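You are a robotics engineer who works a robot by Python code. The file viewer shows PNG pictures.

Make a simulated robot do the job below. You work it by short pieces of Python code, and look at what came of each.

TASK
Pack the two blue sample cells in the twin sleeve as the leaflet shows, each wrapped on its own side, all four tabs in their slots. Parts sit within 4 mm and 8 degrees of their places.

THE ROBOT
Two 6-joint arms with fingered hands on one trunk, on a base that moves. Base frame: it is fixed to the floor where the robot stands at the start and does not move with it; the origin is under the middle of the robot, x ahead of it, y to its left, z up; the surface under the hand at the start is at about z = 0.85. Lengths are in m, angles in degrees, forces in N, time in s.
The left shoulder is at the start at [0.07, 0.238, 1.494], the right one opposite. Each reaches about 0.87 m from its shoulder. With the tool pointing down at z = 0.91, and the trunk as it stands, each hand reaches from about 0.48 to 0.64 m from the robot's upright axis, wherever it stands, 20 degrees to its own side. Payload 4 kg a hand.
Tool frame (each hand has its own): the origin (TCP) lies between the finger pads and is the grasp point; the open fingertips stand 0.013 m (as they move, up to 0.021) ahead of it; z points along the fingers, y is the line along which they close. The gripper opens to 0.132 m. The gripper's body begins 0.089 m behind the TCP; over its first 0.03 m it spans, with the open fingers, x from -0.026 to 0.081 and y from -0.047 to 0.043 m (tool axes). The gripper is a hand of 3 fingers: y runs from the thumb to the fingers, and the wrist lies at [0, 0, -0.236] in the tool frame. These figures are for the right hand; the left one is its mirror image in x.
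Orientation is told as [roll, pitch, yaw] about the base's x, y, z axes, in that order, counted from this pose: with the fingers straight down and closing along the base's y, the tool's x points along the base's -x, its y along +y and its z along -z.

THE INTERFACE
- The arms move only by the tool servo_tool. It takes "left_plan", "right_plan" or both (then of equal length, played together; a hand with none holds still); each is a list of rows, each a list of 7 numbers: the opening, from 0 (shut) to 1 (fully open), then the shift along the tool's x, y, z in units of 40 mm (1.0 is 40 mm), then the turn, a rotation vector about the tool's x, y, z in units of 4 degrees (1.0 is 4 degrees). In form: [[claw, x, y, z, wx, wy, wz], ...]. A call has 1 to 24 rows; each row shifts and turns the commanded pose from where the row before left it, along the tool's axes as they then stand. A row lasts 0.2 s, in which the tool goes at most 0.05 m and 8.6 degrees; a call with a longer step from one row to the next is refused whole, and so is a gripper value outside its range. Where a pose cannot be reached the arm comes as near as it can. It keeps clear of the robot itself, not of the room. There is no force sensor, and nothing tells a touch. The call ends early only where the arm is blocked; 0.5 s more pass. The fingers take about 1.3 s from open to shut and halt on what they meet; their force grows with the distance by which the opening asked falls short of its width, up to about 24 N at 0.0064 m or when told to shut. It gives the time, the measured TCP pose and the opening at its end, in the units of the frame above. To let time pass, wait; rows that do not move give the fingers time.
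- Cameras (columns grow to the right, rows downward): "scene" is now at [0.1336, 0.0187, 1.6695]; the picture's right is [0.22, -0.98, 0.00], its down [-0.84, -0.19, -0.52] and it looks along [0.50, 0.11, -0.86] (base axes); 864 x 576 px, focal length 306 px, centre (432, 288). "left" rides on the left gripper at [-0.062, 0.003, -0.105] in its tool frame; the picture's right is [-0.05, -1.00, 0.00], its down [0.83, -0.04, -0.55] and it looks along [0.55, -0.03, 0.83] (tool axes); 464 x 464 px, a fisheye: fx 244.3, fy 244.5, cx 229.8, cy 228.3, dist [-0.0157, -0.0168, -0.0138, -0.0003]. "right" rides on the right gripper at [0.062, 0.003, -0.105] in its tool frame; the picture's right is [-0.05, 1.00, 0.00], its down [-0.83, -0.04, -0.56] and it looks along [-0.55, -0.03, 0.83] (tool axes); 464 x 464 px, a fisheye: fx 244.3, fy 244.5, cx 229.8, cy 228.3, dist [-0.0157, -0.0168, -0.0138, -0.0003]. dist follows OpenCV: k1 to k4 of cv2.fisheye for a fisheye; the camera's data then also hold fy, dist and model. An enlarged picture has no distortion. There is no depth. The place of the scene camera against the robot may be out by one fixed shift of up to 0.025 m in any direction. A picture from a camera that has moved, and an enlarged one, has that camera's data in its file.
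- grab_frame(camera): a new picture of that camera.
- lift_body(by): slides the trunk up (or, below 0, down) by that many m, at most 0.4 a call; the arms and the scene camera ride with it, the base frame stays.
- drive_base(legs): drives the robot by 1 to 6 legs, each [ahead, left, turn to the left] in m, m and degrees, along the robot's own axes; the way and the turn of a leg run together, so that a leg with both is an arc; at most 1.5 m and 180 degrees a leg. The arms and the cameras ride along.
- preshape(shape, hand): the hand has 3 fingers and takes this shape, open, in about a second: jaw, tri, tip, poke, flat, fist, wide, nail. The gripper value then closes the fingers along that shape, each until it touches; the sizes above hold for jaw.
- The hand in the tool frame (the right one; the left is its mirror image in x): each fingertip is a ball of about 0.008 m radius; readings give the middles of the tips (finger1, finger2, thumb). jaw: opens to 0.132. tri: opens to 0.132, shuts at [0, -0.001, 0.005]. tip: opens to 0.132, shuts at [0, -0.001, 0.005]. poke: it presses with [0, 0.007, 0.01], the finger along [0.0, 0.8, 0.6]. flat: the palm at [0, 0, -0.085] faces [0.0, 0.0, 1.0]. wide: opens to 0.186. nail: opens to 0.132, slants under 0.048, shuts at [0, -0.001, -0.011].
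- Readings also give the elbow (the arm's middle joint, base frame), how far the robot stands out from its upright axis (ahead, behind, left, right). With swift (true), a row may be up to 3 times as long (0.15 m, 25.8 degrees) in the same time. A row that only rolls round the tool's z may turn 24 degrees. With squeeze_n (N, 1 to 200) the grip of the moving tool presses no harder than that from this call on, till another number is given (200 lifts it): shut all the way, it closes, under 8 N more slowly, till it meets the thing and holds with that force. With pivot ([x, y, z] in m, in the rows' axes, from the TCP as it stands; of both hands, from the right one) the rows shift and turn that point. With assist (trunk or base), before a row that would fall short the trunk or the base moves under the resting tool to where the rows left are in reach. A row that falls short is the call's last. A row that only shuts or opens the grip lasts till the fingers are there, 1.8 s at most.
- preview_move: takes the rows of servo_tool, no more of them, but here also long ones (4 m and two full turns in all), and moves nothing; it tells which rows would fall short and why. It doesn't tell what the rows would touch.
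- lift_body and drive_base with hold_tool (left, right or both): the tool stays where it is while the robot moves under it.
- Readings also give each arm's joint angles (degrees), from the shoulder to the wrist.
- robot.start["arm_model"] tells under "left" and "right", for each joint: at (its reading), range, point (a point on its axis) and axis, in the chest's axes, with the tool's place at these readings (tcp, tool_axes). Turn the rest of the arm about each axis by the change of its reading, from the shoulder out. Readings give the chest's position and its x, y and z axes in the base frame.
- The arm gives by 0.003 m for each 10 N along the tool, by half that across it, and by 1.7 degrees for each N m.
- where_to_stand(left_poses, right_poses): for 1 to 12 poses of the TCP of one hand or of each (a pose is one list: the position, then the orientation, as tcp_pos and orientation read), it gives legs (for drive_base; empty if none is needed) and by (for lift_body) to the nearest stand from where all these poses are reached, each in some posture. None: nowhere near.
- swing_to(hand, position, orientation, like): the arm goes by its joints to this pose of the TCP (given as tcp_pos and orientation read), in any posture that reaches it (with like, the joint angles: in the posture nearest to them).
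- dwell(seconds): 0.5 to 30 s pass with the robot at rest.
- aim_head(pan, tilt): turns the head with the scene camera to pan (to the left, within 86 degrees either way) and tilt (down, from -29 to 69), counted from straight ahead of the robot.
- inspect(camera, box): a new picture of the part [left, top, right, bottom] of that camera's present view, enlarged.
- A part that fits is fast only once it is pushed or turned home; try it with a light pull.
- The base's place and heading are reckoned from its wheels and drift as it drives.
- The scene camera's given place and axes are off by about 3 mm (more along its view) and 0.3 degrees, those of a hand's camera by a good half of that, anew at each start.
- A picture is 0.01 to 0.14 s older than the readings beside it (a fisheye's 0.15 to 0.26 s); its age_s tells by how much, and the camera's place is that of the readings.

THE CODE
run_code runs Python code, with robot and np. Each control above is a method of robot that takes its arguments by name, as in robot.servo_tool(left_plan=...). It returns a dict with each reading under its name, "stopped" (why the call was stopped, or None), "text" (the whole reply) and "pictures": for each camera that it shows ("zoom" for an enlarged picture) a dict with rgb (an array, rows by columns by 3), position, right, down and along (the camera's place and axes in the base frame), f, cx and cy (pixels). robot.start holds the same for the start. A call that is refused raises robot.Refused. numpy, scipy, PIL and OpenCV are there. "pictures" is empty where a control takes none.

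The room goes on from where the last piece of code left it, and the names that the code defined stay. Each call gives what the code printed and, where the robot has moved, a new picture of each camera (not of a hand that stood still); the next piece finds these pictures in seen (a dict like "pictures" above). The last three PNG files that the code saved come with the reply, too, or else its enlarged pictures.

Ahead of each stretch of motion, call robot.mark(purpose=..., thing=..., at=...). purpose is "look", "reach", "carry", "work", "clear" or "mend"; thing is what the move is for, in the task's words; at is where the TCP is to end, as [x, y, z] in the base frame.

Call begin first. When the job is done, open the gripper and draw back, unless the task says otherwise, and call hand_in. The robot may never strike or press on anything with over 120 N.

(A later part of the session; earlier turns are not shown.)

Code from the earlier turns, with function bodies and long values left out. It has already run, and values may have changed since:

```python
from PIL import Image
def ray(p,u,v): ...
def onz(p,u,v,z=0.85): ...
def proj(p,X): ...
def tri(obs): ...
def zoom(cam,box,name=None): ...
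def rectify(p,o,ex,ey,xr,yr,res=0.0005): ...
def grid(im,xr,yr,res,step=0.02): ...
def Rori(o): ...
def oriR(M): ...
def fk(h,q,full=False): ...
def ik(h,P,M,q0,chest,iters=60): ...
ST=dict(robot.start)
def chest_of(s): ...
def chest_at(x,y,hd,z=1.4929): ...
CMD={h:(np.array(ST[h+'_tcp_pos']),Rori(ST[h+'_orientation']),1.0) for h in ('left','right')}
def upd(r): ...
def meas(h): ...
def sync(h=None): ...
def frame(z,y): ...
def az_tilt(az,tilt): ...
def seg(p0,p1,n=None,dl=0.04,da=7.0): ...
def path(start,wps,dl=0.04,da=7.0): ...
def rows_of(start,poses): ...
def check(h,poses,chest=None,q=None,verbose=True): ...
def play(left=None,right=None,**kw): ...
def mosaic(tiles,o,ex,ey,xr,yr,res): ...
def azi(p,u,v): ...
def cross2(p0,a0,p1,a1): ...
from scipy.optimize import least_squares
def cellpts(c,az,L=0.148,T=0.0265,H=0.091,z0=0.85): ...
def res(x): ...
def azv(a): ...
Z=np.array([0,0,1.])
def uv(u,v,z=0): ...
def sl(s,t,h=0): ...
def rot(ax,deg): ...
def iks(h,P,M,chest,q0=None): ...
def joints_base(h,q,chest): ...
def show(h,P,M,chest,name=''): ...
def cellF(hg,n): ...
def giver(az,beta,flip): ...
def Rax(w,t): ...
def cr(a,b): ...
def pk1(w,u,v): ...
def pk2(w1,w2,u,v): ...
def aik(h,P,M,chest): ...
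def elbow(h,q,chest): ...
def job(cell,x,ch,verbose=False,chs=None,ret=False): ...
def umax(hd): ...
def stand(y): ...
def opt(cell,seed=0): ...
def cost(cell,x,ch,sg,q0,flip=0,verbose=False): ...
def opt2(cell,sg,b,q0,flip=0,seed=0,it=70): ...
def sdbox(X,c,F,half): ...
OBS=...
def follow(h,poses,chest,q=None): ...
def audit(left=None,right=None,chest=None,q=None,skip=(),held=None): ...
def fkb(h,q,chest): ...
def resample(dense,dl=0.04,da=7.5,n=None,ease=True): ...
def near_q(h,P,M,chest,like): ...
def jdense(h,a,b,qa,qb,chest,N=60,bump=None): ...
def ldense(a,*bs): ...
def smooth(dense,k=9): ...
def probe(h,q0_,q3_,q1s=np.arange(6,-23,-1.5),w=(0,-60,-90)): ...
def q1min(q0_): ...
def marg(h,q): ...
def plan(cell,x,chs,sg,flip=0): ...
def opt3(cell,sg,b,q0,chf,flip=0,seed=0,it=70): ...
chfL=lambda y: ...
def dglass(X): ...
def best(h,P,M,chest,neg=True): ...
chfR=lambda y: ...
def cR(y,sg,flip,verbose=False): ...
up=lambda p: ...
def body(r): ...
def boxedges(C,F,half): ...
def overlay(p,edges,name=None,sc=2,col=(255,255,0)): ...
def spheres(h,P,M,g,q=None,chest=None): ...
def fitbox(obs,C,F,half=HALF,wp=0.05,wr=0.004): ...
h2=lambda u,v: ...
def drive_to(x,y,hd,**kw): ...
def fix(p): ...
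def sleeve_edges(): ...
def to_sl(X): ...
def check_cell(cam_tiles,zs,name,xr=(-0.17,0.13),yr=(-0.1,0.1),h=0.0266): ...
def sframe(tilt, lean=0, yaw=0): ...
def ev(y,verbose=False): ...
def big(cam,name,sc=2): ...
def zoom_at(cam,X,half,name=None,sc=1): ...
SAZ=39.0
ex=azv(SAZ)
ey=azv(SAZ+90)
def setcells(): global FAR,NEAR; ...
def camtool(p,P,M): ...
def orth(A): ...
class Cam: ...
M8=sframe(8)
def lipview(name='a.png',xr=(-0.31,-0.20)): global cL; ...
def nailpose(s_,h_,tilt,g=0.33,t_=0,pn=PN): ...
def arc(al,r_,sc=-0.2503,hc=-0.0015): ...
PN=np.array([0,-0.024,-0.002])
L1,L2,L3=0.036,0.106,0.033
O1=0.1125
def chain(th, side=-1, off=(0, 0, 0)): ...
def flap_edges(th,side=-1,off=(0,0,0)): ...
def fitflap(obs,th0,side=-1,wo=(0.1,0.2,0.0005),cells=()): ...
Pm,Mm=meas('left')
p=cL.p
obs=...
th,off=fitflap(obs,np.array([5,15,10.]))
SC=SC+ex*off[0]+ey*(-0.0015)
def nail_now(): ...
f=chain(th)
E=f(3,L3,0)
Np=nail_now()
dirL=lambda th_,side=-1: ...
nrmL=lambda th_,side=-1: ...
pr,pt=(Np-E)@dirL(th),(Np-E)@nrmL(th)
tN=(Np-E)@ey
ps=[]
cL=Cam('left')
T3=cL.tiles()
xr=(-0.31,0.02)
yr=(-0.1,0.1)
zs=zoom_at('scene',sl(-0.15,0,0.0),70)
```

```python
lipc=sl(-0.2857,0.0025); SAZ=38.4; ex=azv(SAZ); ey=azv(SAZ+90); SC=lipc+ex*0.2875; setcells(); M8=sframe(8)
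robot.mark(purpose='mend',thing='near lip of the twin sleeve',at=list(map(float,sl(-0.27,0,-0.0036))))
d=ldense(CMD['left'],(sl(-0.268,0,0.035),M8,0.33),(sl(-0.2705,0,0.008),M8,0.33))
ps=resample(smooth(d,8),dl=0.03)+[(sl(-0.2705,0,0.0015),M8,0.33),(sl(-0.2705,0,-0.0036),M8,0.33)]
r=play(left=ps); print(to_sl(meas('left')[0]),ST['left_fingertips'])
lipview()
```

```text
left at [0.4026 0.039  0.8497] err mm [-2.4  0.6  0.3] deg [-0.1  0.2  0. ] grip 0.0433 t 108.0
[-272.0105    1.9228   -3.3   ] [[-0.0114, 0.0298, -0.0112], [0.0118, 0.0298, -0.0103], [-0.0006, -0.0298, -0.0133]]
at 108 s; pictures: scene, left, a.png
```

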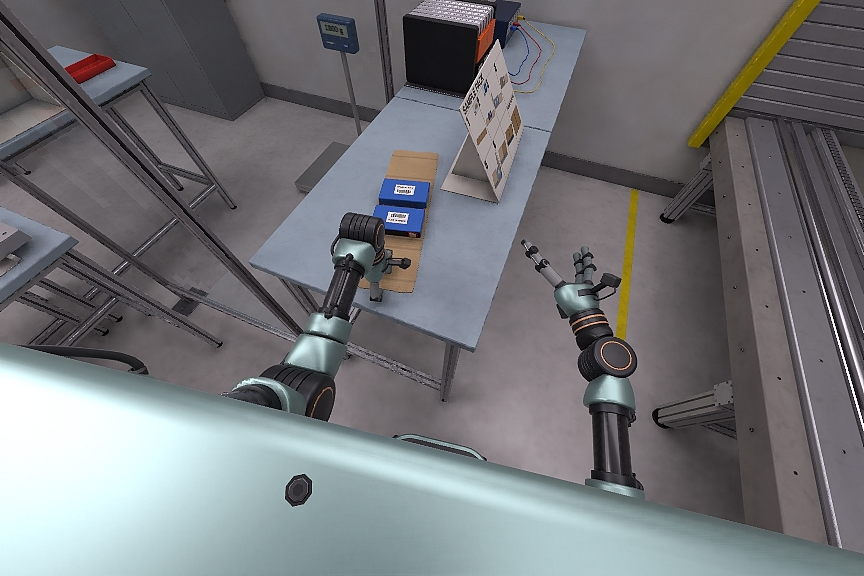

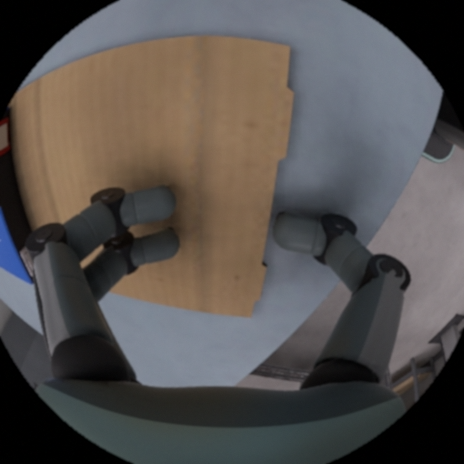

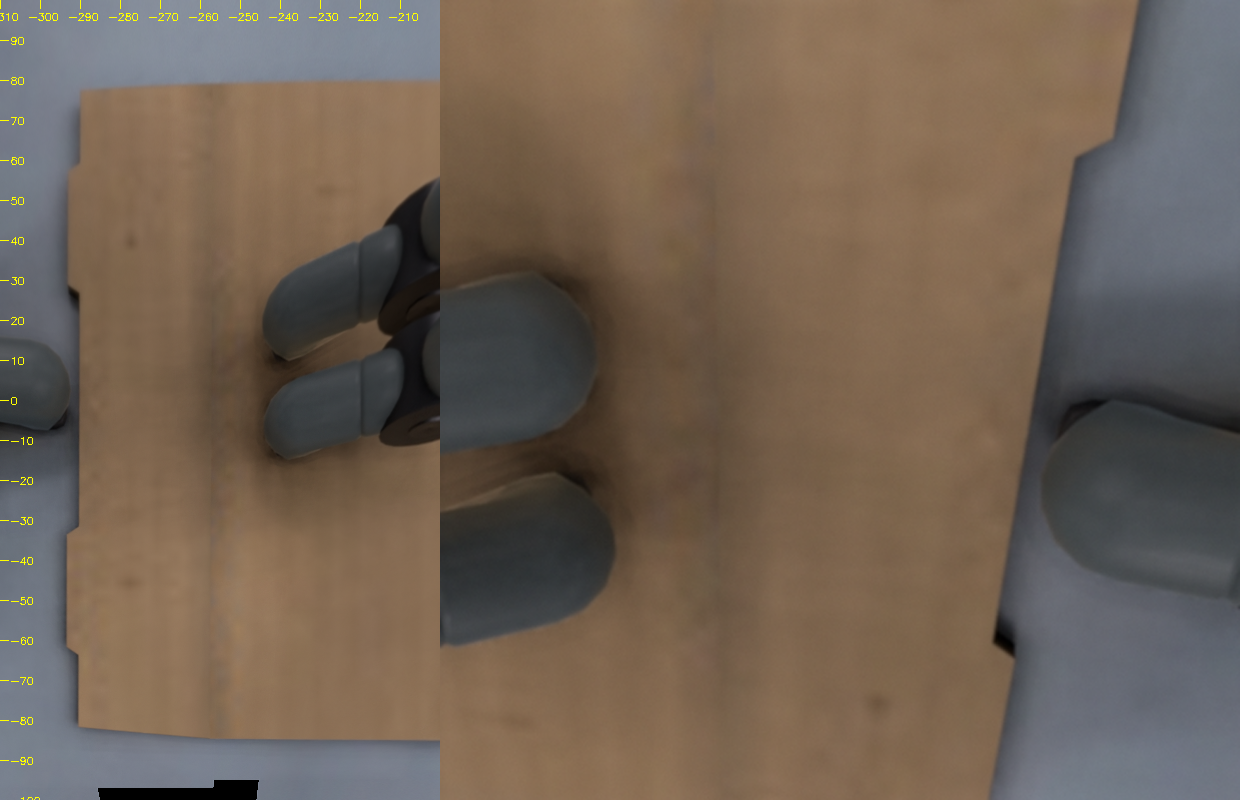

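```python
SC=SC-ex*0.0028; setcells()
ps=[(sl(a_,0,b_),M8,0.33) for a_,b_ in ((-0.2645,-0.0038),(-0.2610,-0.0038),(-0.2590,-0.0014),(-0.2576,0.0014),(-0.2565,0.0046))]
ps+=[nailpose(*arc(gam,0.1348-0.00006*gam,sc=-0.1465),8) for gam in (4,7,10,13.5,17,21,25,29,33,37,41,45)]
robot.mark(purpose='work',thing='near flap of the twin sleeve',at=list(map(float,ps[-1][0])))
r=play(left=ps); print(to_sl(meas('left')[0]),ST['left_fingertips'],to_sl(nail_now()))
big('left','a.png'); zs=zoom_at('scene',sl(-0.15,0,0.04),60,'c.png')
```

```text
left at [0.4455 0.0677 0.9469] err mm [-1.3 -3.9  0.4] deg [-0.4  0.2 -0. ] grip 0.0436 t 111.9
[-217.7631   -2.2325   93.9   ] [[-0.0114, 0.0298, -0.0112], [0.0118, 0.0298, -0.0103], [0.0, -0.0296, -0.0122]] [-238.4234    0.       92.1176]
at 112 s; pictures: scene, left, a.png, c.png
```

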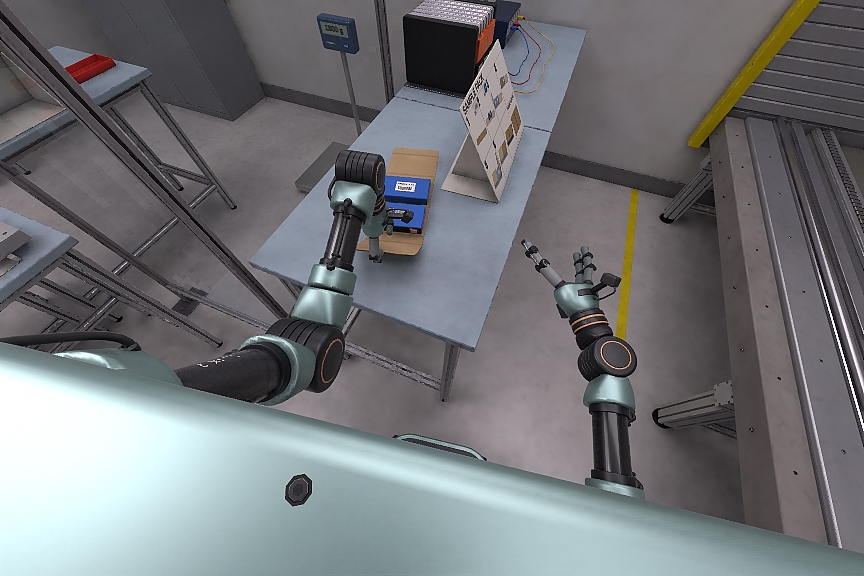

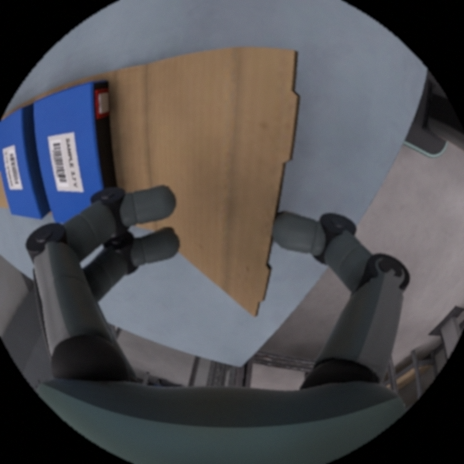

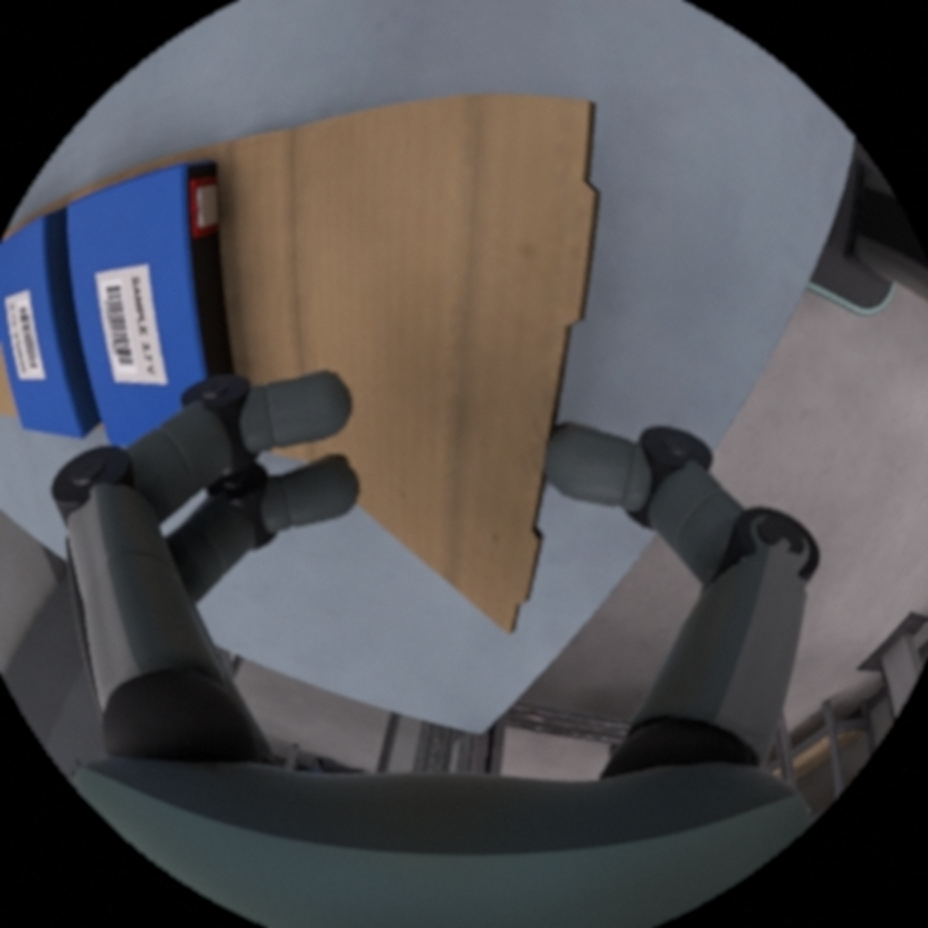

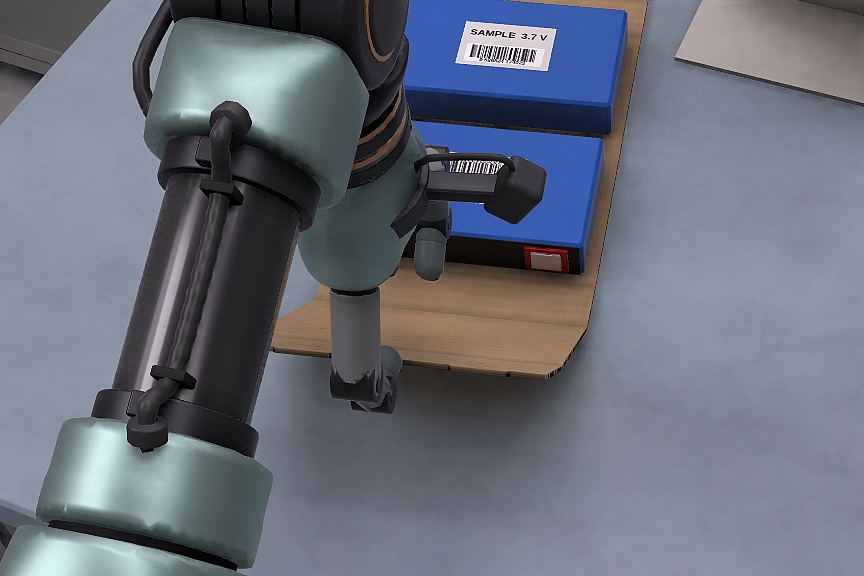

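```python
Pm,Mm=meas('left'); cL=Cam('left',((Pm+CMD['left'][0])/2,CMD['left'][1])); p=cL.p
obs=[(p,h2(589,101),(3,L3,-0.0795)),(p,h2(511,632),(3,L3,0.0795)),(p,h2(593,192),(3,L3+0.003,-0.0595)),(p,h2(579,320),(3,L3+0.003,-0.031)),(p,h2(479,95),(3,0,-0.082)),(p,h2(446,582),(3,0,0.082)),(p,h2(294,127),(2,0,-0.082)),(p,h2(230,143),(1,0,-0.082)),
     (p,h2(185,167),(0,0.1044,-0.0735,0.026)),(p,h2(67,207),(0,0.0144,-0.0735,0.026))]
th,off=fitflap(obs,np.array([5,35,5.]),wo=(0.02,0.1,0.0005))
overlay(p,flap_edges(th,-1,off),'a.png'); overlay(zs,flap_edges(th,-1,off+np.array([-0.007,0,0])),'b.png',sc=1)
print(to_sl(chain(th,-1,off)(3,L3,0)))
```

```text
angles [ 8.8 30.6  0.4] off [17.1 -1.3] 0.1 res [0.3 0.3 0.1 0.4 1.  1.3 1.3 0.6 1.2 1.3]
[-238.2005   -1.991    93.8898]
at 112 s; pictures: a.png, b.png
```

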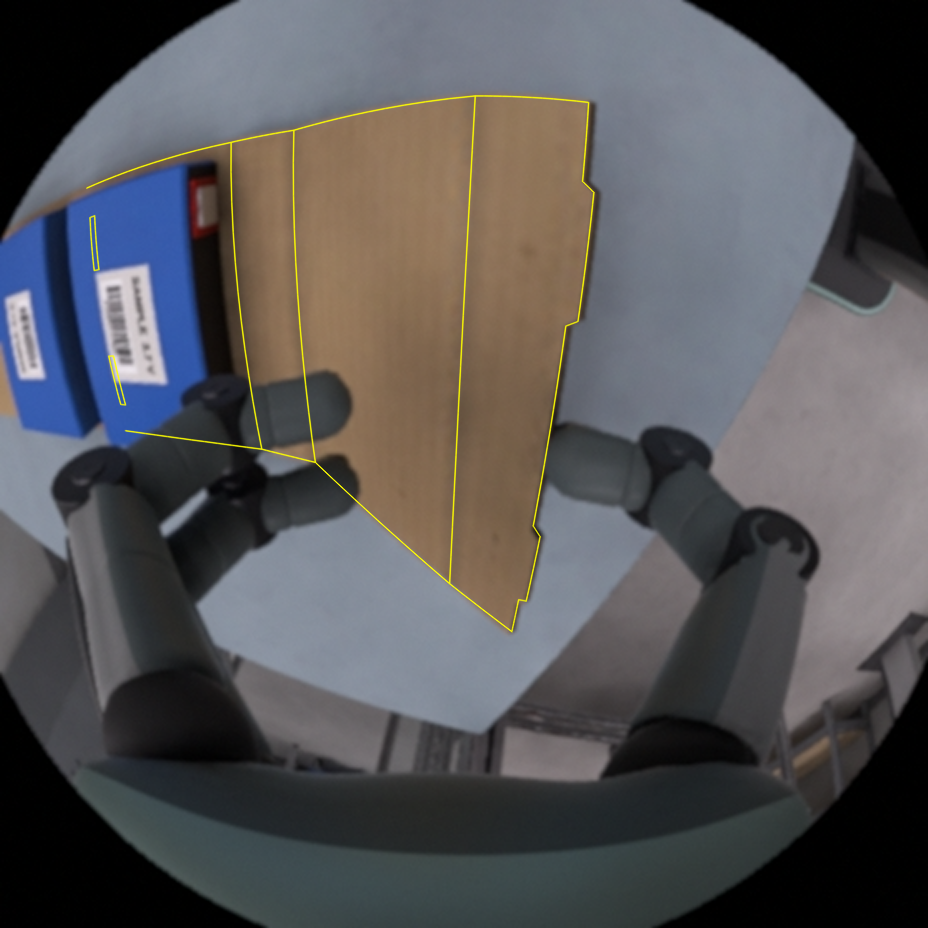

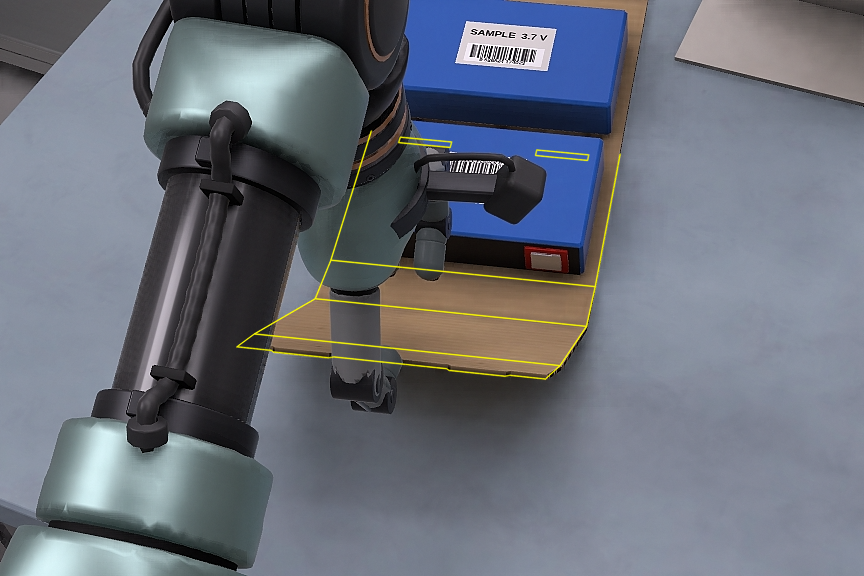

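```python
SC=SC+ex*off[0]+ey*off[1]; setcells(); thN=th.copy()
ch=chest_of(ST)
def sidegrip(th_,d=0.085,t_=-0.068,fwd=0,down=0,sg=1,side=-1,k=2):
    f=chain(th_,side); X=f(k,d,t_,-0.0015); nrm=(f(k,d,t_,1)-f(k,d,t_,0))
    z=ey*np.cos(np.radians(fwd))*np.cos(np.radians(down))+ex*np.sin(np.radians(fwd))*np.cos(np.radians(down))-Z*np.sin(np.radians(down))
    M=frame(z,-nrm*sg); return X-M[:,2]*0.005,M
def allq(h,P,M,c):
    return [(round(marg(h,q),1),q.round().tolist()) for q in aik(h,P,M,c) if q[5]<0]
x0,y0,h0=ST['robot x, y, heading']
for dh in (0,8,14):
    c=chest_at(x0,y0,h0+dh,ch[0][2]); print('== heading',h0+dh,'left',best('left',*nailpose(-0.19,0.125,8)[:2],c)[0])
    for th_ in ([9,31,0],[9,58,0],[60,30,0],[90,60,0]):
        for fwd,down in ((0,10),(15,15)):
            print(th_,fwd,down,allq('right',*sidegrip(th_,fwd=fwd,down=down),c))
```

```text
== heading 33.3 left 14.517066669480442
[9, 31, 0] 0 10 []
[9, 31, 0] 15 15 []
[9, 58, 0] 0 10 []
[9, 58, 0] 15 15 []
[60, 30, 0] 0 10 []
[60, 30, 0] 15 15 []
[90, 60, 0] 0 10 []
[90, 60, 0] 15 15 []
== heading 41.3 left 20.385577580557324
[9, 31, 0] 0 10 []
[9, 31, 0] 15 15 [(np.float64(9.4), [31.0, -10.0, 0.0, 37.0, 76.0, -61.0, 112.0])]
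[9, 58, 0] 0 10 []
[9, 58, 0] 15 15 [(np.float64(6.1), [38.0, -9.0, 0.0, 29.0, 77.0, -60.0, 136.0]), (np.float64(-19.1), [56.0, -9.0, 0.0, -7.0, 91.0, -58.0, 115.0])]
[60, 30, 0] 0 10 []
[60, 30, 0] 15 15 []
[90, 60, 0] 0 10 []
[90, 60, 0] 15 15 []
== heading 47.3 left 7.035228097744049
[9, 31, 0] 0 10 []
[9, 31, 0] 15 15 [(np.float64(18.8), [23.0, -4.0, 0.0, 50.0, 78.0, -60.0, 117.0])]
[9, 58, 0] 0 10 []
[9, 58, 0] 15 15 [(np.float64(17.5), [29.0, -4.0, 0.0, 45.0, 78.0, -61.0, 144.0])]
[60, 30, 0] 0 10 []
[60, 30, 0] 15 15 [(np.float64(5.6), [43.0, -3.0, 0.0, 28.0, 81.0, -61.0, 163.0]), (np.float64(-18.5), [60.0, -3.0, 0.0, -6.0, 92.0, -59.0, 143.0])]
[90, 60, 0] 0 10 []
[90, 60, 0] 15 15 []
at 112 s; pictures: none, as the robot has not moved
```

```python
import inspect as _i, time
ps=big('scene','a.png',2); pl_=big('left','b.png',2)
z=zoom_at('scene',sl(-0.05,0,0.02),90,'c.png')
print(SC,SAZ,thN,O1,L1,L2,L3)
print(ST['text'] if 'text' in ST else ST)
print(OBS)
```

```text
[0.629  0.2143 0.853 ] 38.4 [ 8.7668 30.6249  0.4303] 0.1125 0.036 0.106 0.033
clock: 111.9
left_tcp_pos: [0.4455, 0.0677, 0.9469]
left_orientation: [7.6, -0.2, -51.6]
left_grip_width: 0.0436
left_shape: nail
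left_fingertips: [[-0.0114, 0.0298, -0.0112], [0.0118, 0.0298, -0.0103], [0.0, -0.0296, -0.0122]]
left_joint angles: [24.4, -1.2, 0.0, 86.6, -1.7, -103.5, 4.9]
left_elbow: [0.1614, -0.1157, 1.0948]
right_tcp_pos: [0.653, -0.2546, 1.0348]
right_orientation: [-91.4, 67.3, 142.9]
right_grip_width: 0.1316
right_shape: nail
right_fingertips: [[0.0125, 0.0743, 0.0046], [-0.0116, 0.0744, 0.0044], [0.0004, -0.075, 0.004]]
right_joint angles: [-13.3, 0.0, 0.0, 104.5, 88.4, -21.0, 24.5]
right_elbow: [0.25, -0.62, 1.0551]
left joints allow a turn about the tool's z of: [170.0, -160.0]
trunk travel left (down, up): [-0.821, 0.119]
robot x, y, heading: [0.1006, -0.4338, 33.3]
stands out: [0.638, 0.264, 0.293, 0.293]
chest position: [0.1004, -0.4365, 1.3742]
chest axes: [[0.8354, 0.5496, -0.0005], [-0.5496, 0.8354, 0.0002], [0.0005, 0.0002, 1.0]]
head pan, tilt: [12.6, 58.7]
{'table': (array([1.1987, 0.4263, 0.83  ]), array([[ 0.9205, -0.3907,  0.    ],
       [ 0.3907,  0.9205,  0.    ],
       [ 0.    ,  0.    ,  1.    ]]), array([0.967, 0.324, 0.019])), 'glass': (array([1.0557, 0.7632, 1.    ]), array([[ 0.9205, -0.3907,  0.    ],
       [ 0.3907,  0.9205,  0.    ],
       [ 0.    ,  0.    ,  1.    ]]), array([1.   , 0.017, 1.   ])), 'leaf': (array([0.9991, 0.1641, 0.9847]), array([[ 0.8945, -0.2278,  0.3847],
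       [ 0.4471,  0.4557, -0.7697],
       [ 0.    ,  0.8605,  0.5095]]), array([0.215, 0.153, 0.004])), 'leafback': (array([0.9894, 0.2027, 0.95  ]), array([[ 0.9205, -0.3907,  0.    ],
       [ 0.3907,  0.9205,  0.    ],
       [ 0.    ,  0.    ,  1.    ]]), array([0.165, 0.06 , 0.1  ])), 'leafbase': (array([1.0012, 0.1751, 0.851 ]), array([[ 0.9205, -0.3907,  0.    ],
       [ 0.3907,  0.9205,  0.    ],
       [ 0.    ,  0.    ,  1.    ]]), array([0.212, 0.102, 0.004])), 'cellN': (array([0.5825, 0.1774, 0.8663]), array([[-0.6211, -0.7837,  0.    ],
       [ 0.7837, -0.6211,  0.    ],
       [ 0.    ,  0.    ,  1.    ]]), array([0.074, 0.045, 0.013])), 'cellF': (array([0.6759, 0.2515, 0.8663]), array([[ 0.6211,  0.7837,  0.    ],
       [-0.7837,  0.6211,  0.    ],
       [ 0.    ,  0.    ,  1.    ]]), array([0.074, 0.045, 0.013]))}
at 112 s; pictures: a.png, b.png, c.png
```

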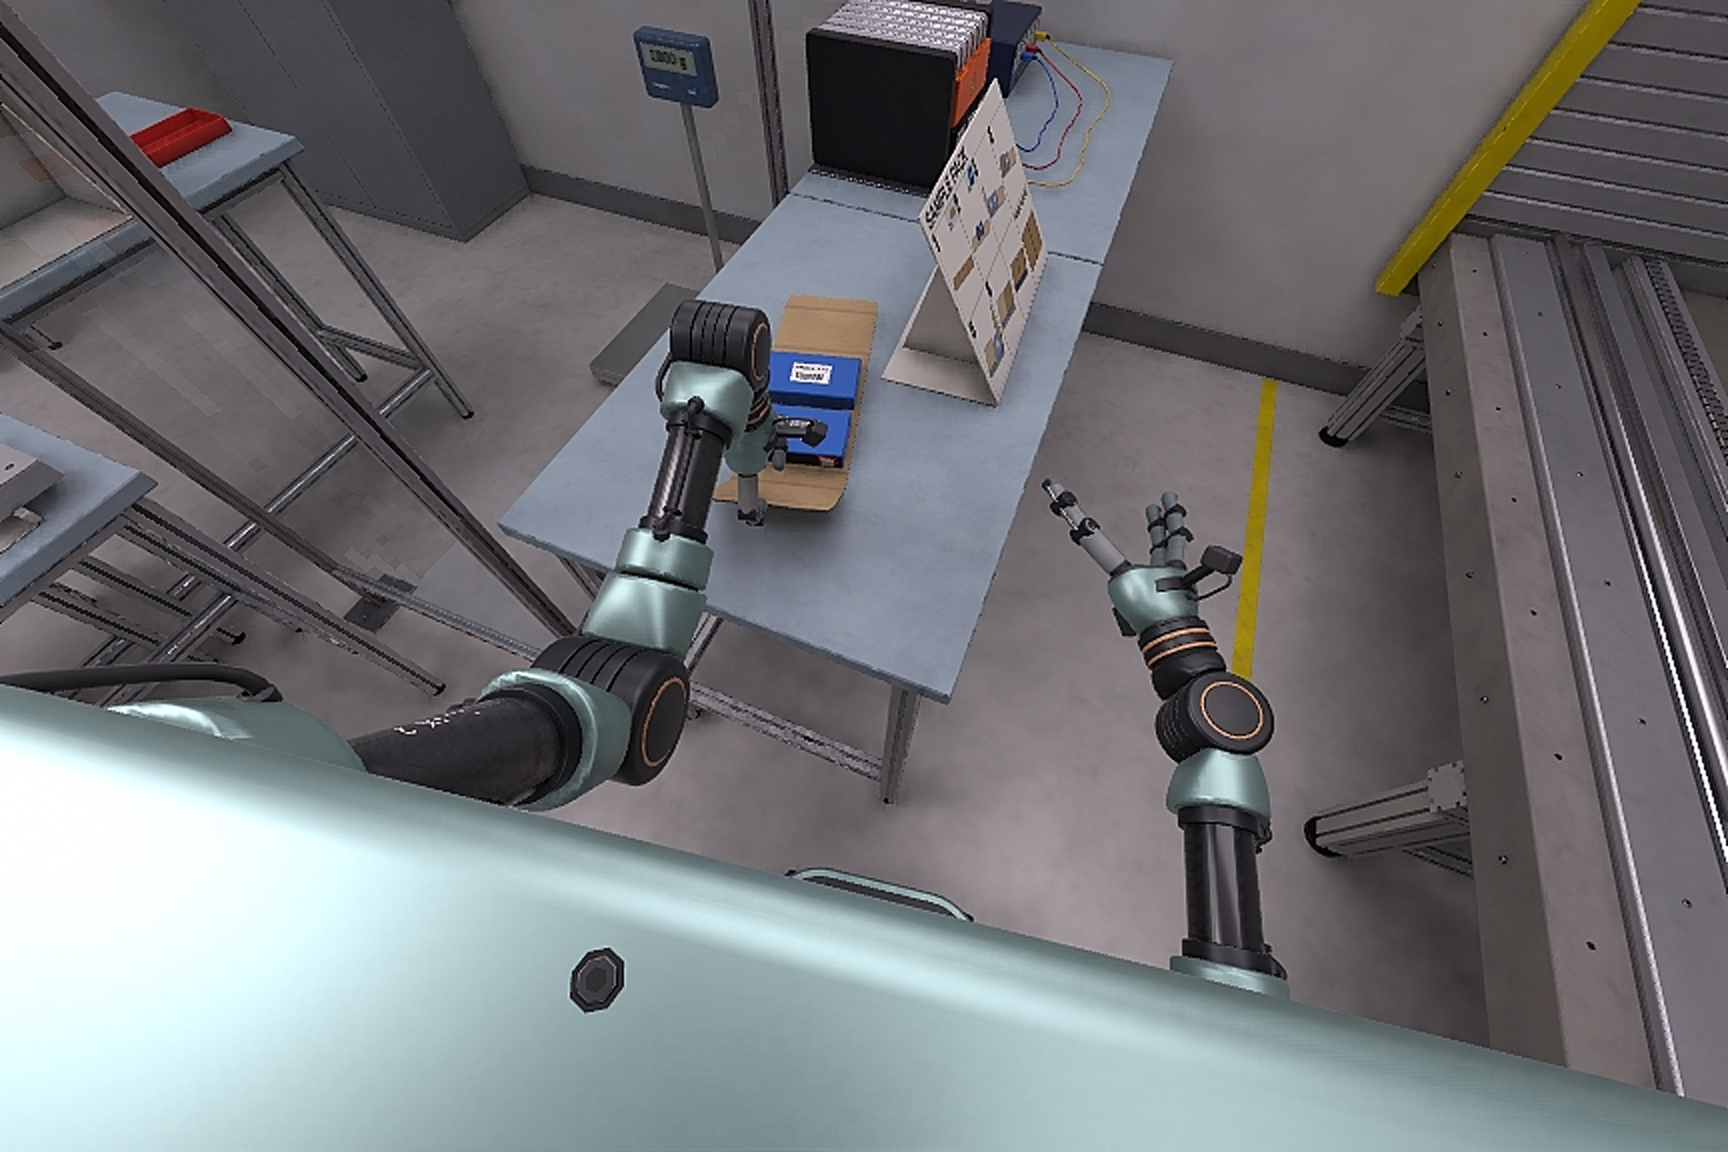

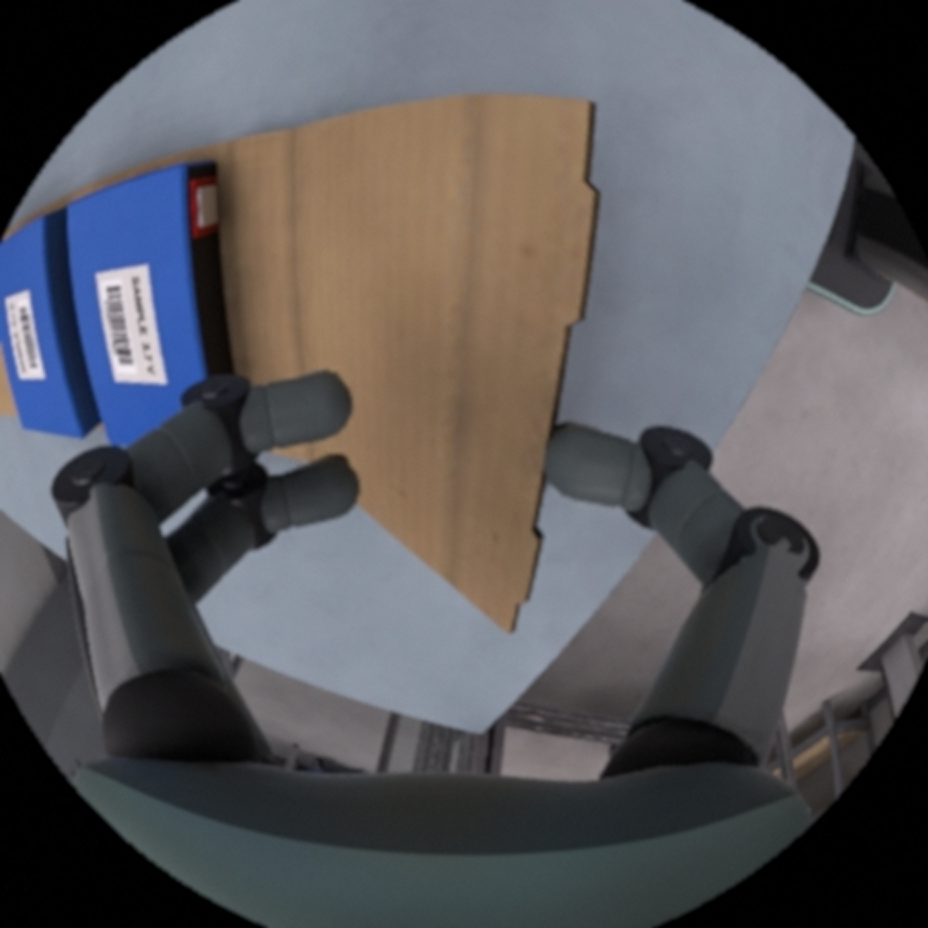

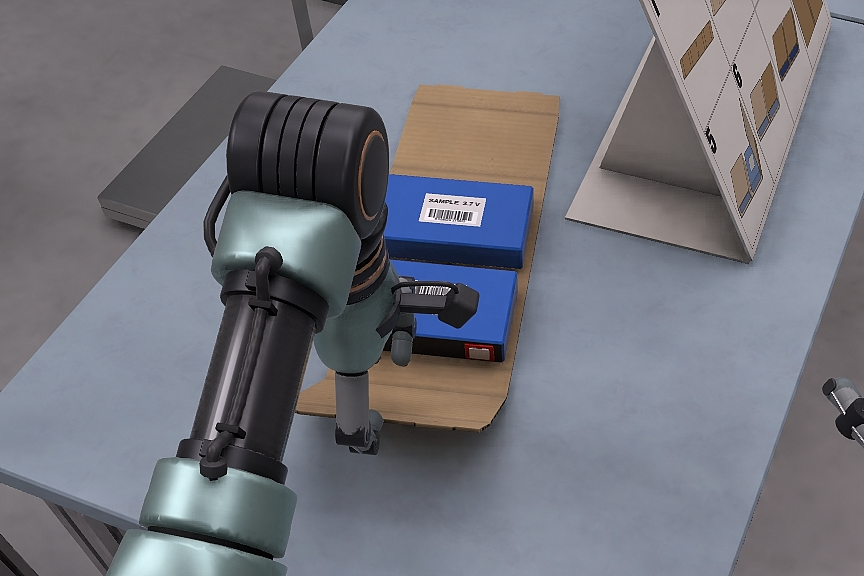

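```python
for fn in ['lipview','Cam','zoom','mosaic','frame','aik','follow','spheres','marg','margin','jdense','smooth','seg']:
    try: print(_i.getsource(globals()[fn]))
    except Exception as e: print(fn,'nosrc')
z=zoom_at('left',nail_now(),40,'a.png',2)
pr=big('right','b.png',2)
print(proj(pr,nail_now()), to_sl(nail_now()))
try:
    z=zoom_at('right',nail_now()+np.array([0,0,-0.0]),40,'c.png',2)
except Exception as e: print(e)
```

```text
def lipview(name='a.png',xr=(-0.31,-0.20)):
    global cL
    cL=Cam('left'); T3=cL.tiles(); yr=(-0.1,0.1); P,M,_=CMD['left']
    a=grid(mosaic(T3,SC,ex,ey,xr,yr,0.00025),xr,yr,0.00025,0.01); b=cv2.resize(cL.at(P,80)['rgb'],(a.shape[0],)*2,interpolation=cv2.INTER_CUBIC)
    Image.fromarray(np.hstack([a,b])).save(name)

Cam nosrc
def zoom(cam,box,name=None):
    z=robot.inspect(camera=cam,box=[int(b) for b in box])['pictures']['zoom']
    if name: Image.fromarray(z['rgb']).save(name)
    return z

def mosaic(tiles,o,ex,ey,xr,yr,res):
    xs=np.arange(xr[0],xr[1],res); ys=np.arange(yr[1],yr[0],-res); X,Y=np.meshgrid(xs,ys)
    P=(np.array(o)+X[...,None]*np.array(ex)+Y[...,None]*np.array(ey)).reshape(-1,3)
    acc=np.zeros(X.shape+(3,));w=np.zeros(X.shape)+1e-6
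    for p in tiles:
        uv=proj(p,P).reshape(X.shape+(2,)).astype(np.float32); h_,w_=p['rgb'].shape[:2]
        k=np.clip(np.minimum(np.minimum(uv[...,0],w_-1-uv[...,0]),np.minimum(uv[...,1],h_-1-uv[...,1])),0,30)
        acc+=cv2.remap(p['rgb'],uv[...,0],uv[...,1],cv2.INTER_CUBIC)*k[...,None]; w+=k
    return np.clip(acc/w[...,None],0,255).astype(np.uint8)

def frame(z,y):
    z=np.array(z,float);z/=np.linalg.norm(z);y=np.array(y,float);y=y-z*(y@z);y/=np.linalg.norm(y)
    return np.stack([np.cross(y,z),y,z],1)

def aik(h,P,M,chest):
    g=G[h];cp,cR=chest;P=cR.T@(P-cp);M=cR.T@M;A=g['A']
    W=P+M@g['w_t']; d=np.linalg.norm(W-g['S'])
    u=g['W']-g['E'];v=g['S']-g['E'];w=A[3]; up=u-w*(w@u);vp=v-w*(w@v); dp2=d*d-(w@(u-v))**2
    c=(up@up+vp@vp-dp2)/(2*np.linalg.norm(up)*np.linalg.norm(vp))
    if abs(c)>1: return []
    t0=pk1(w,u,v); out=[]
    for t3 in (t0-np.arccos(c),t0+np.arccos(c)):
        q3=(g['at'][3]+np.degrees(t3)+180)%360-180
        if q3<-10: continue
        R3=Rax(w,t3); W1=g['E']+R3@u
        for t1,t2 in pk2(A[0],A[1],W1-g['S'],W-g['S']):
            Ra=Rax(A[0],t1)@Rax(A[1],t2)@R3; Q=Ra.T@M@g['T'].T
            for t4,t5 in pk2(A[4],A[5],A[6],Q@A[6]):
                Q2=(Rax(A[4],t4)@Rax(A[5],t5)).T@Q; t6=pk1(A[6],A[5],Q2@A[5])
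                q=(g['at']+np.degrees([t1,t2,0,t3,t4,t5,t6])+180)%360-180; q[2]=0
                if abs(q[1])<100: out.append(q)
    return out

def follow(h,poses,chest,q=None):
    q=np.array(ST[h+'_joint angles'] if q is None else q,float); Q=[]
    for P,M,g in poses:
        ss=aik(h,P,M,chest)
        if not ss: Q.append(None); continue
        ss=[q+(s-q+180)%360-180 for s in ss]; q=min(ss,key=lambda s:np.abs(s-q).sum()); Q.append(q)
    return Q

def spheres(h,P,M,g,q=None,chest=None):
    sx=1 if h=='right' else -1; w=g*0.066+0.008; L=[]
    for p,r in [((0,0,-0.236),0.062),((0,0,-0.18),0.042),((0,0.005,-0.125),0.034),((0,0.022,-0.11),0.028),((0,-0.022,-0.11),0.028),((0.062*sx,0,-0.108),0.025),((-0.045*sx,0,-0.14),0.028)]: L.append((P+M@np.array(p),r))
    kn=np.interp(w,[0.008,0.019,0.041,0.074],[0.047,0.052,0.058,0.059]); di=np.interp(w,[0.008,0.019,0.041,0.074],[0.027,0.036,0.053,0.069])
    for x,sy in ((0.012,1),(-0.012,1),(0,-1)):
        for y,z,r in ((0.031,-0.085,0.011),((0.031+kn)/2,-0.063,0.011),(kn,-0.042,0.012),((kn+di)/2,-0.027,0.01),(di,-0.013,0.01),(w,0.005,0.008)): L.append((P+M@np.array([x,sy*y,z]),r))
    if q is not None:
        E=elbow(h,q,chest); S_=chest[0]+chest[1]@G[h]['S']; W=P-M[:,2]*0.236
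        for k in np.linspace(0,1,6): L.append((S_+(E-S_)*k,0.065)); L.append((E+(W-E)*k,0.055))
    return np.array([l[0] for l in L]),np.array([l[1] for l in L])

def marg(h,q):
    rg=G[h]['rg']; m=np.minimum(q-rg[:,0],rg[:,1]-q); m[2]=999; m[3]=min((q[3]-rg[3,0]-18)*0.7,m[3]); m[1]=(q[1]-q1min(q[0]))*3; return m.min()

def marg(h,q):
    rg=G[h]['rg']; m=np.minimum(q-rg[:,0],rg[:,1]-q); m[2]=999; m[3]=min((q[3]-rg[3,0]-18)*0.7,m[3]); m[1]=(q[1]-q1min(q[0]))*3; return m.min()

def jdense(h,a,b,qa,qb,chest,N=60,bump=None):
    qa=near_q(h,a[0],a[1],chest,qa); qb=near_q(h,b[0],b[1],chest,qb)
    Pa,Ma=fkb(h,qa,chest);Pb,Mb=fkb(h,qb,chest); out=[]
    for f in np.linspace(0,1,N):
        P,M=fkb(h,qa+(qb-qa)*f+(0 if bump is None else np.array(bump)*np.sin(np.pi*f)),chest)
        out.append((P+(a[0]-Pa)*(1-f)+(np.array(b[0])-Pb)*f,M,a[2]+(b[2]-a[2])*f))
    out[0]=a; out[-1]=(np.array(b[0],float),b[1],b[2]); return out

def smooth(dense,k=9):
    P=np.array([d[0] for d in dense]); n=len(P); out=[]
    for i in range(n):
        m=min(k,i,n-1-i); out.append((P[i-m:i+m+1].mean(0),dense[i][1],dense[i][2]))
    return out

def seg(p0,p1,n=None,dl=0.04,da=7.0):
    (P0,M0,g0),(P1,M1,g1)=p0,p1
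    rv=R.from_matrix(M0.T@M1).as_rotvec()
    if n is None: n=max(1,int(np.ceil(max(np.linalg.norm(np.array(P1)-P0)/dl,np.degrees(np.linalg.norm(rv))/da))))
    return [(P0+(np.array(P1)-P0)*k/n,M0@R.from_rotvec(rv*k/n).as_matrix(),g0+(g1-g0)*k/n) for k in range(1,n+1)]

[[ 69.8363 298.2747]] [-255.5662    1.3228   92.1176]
at 112 s; pictures: a.png, b.png, c.png
```

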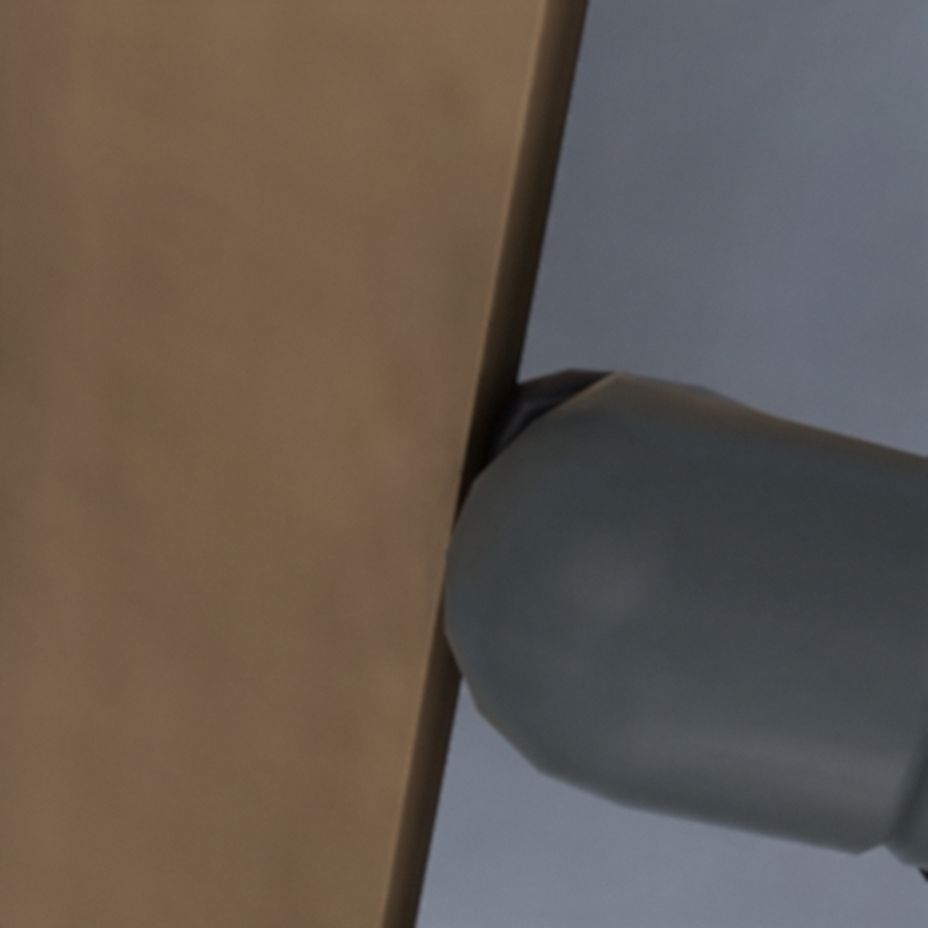

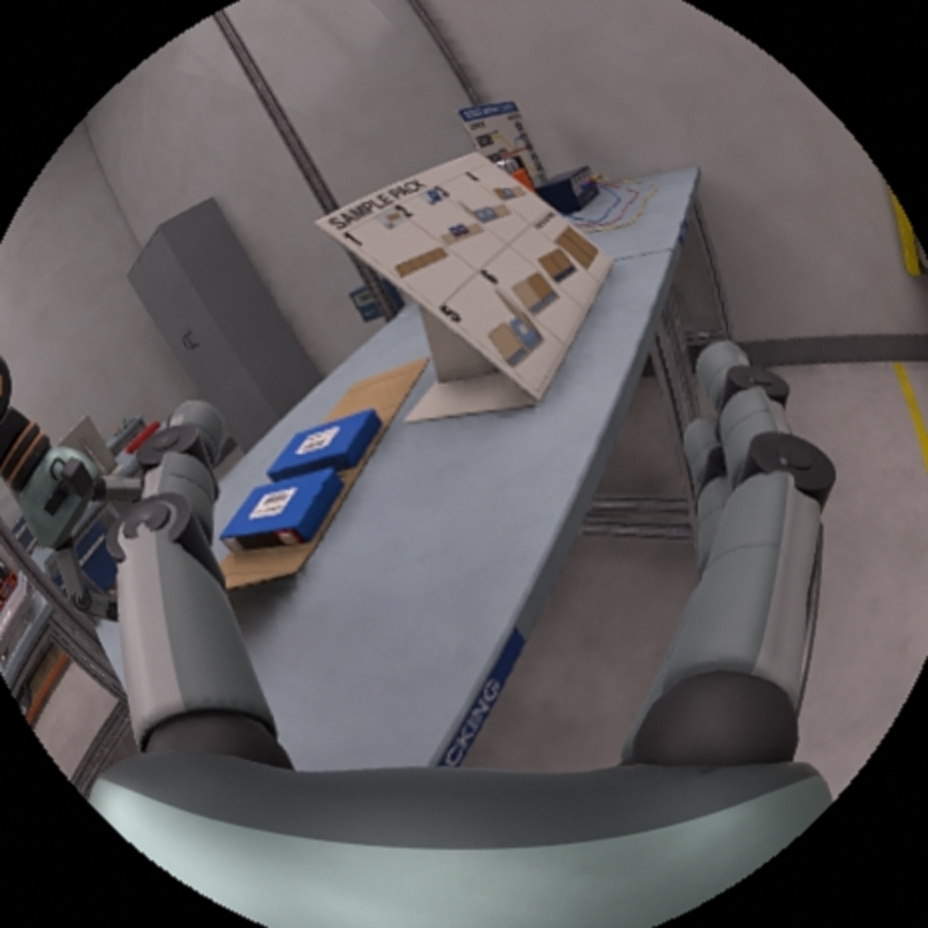

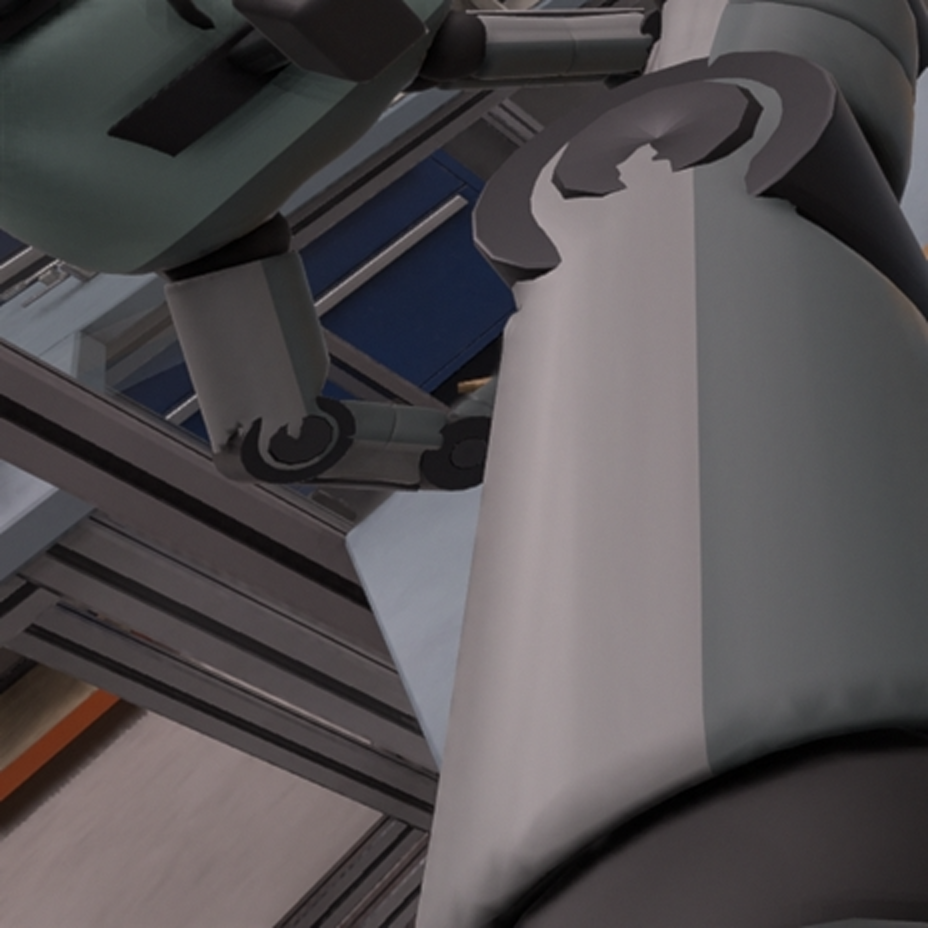

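```python
n0=to_sl(nail_now())/1000
c2=np.array([-0.1478,0.0050]); r0=np.hypot(n0[0]-c2[0],n0[2]-c2[1]); a0=np.degrees(np.arctan2(n0[2]-c2[1],c2[0]-n0[0])); print(r0,a0)
angs=[41,44.5,48.5,53,57.5,62,66,69,70.5]
path=[nailpose(*arc(a,r0-0.00004*(a-a0),c2[0],c2[1]),8,t_=n0[1]) for a in angs]
audit(left=path,skip=('cellN','cellF'))
robot.mark(purpose='work',thing='near flap of the twin sleeve',at=list(map(float,path[-1][0])))
play(left=path)
z=zoom_at('left',nail_now(),60,'a.png',2)
z=zoom_at('scene',sl(-0.1,0,0.05),80,'c.png')
pl_=big('left','b.png',2)
```

```text
0.1385749506377508 38.951880140469406
left 9 rows; unreachable 0 margin 11.5 maxstep 2.0 end q [  39.   -0.    0.   70.   -1. -102.    5.]
  clear {'table': 0.084, 'glass': 0.299, 'leaf': 0.228, 'leafback': 0.267, 'leafbase': 0.272}
  arm-arm 0.226 at row 0
left at [0.4945 0.1102 0.9896] err mm [-2.  -0.7  0.6] deg [-0.2  0.2  0. ] grip 0.0435 t 114.0
at 114 s; pictures: scene, left, a.png, c.png, b.png
```

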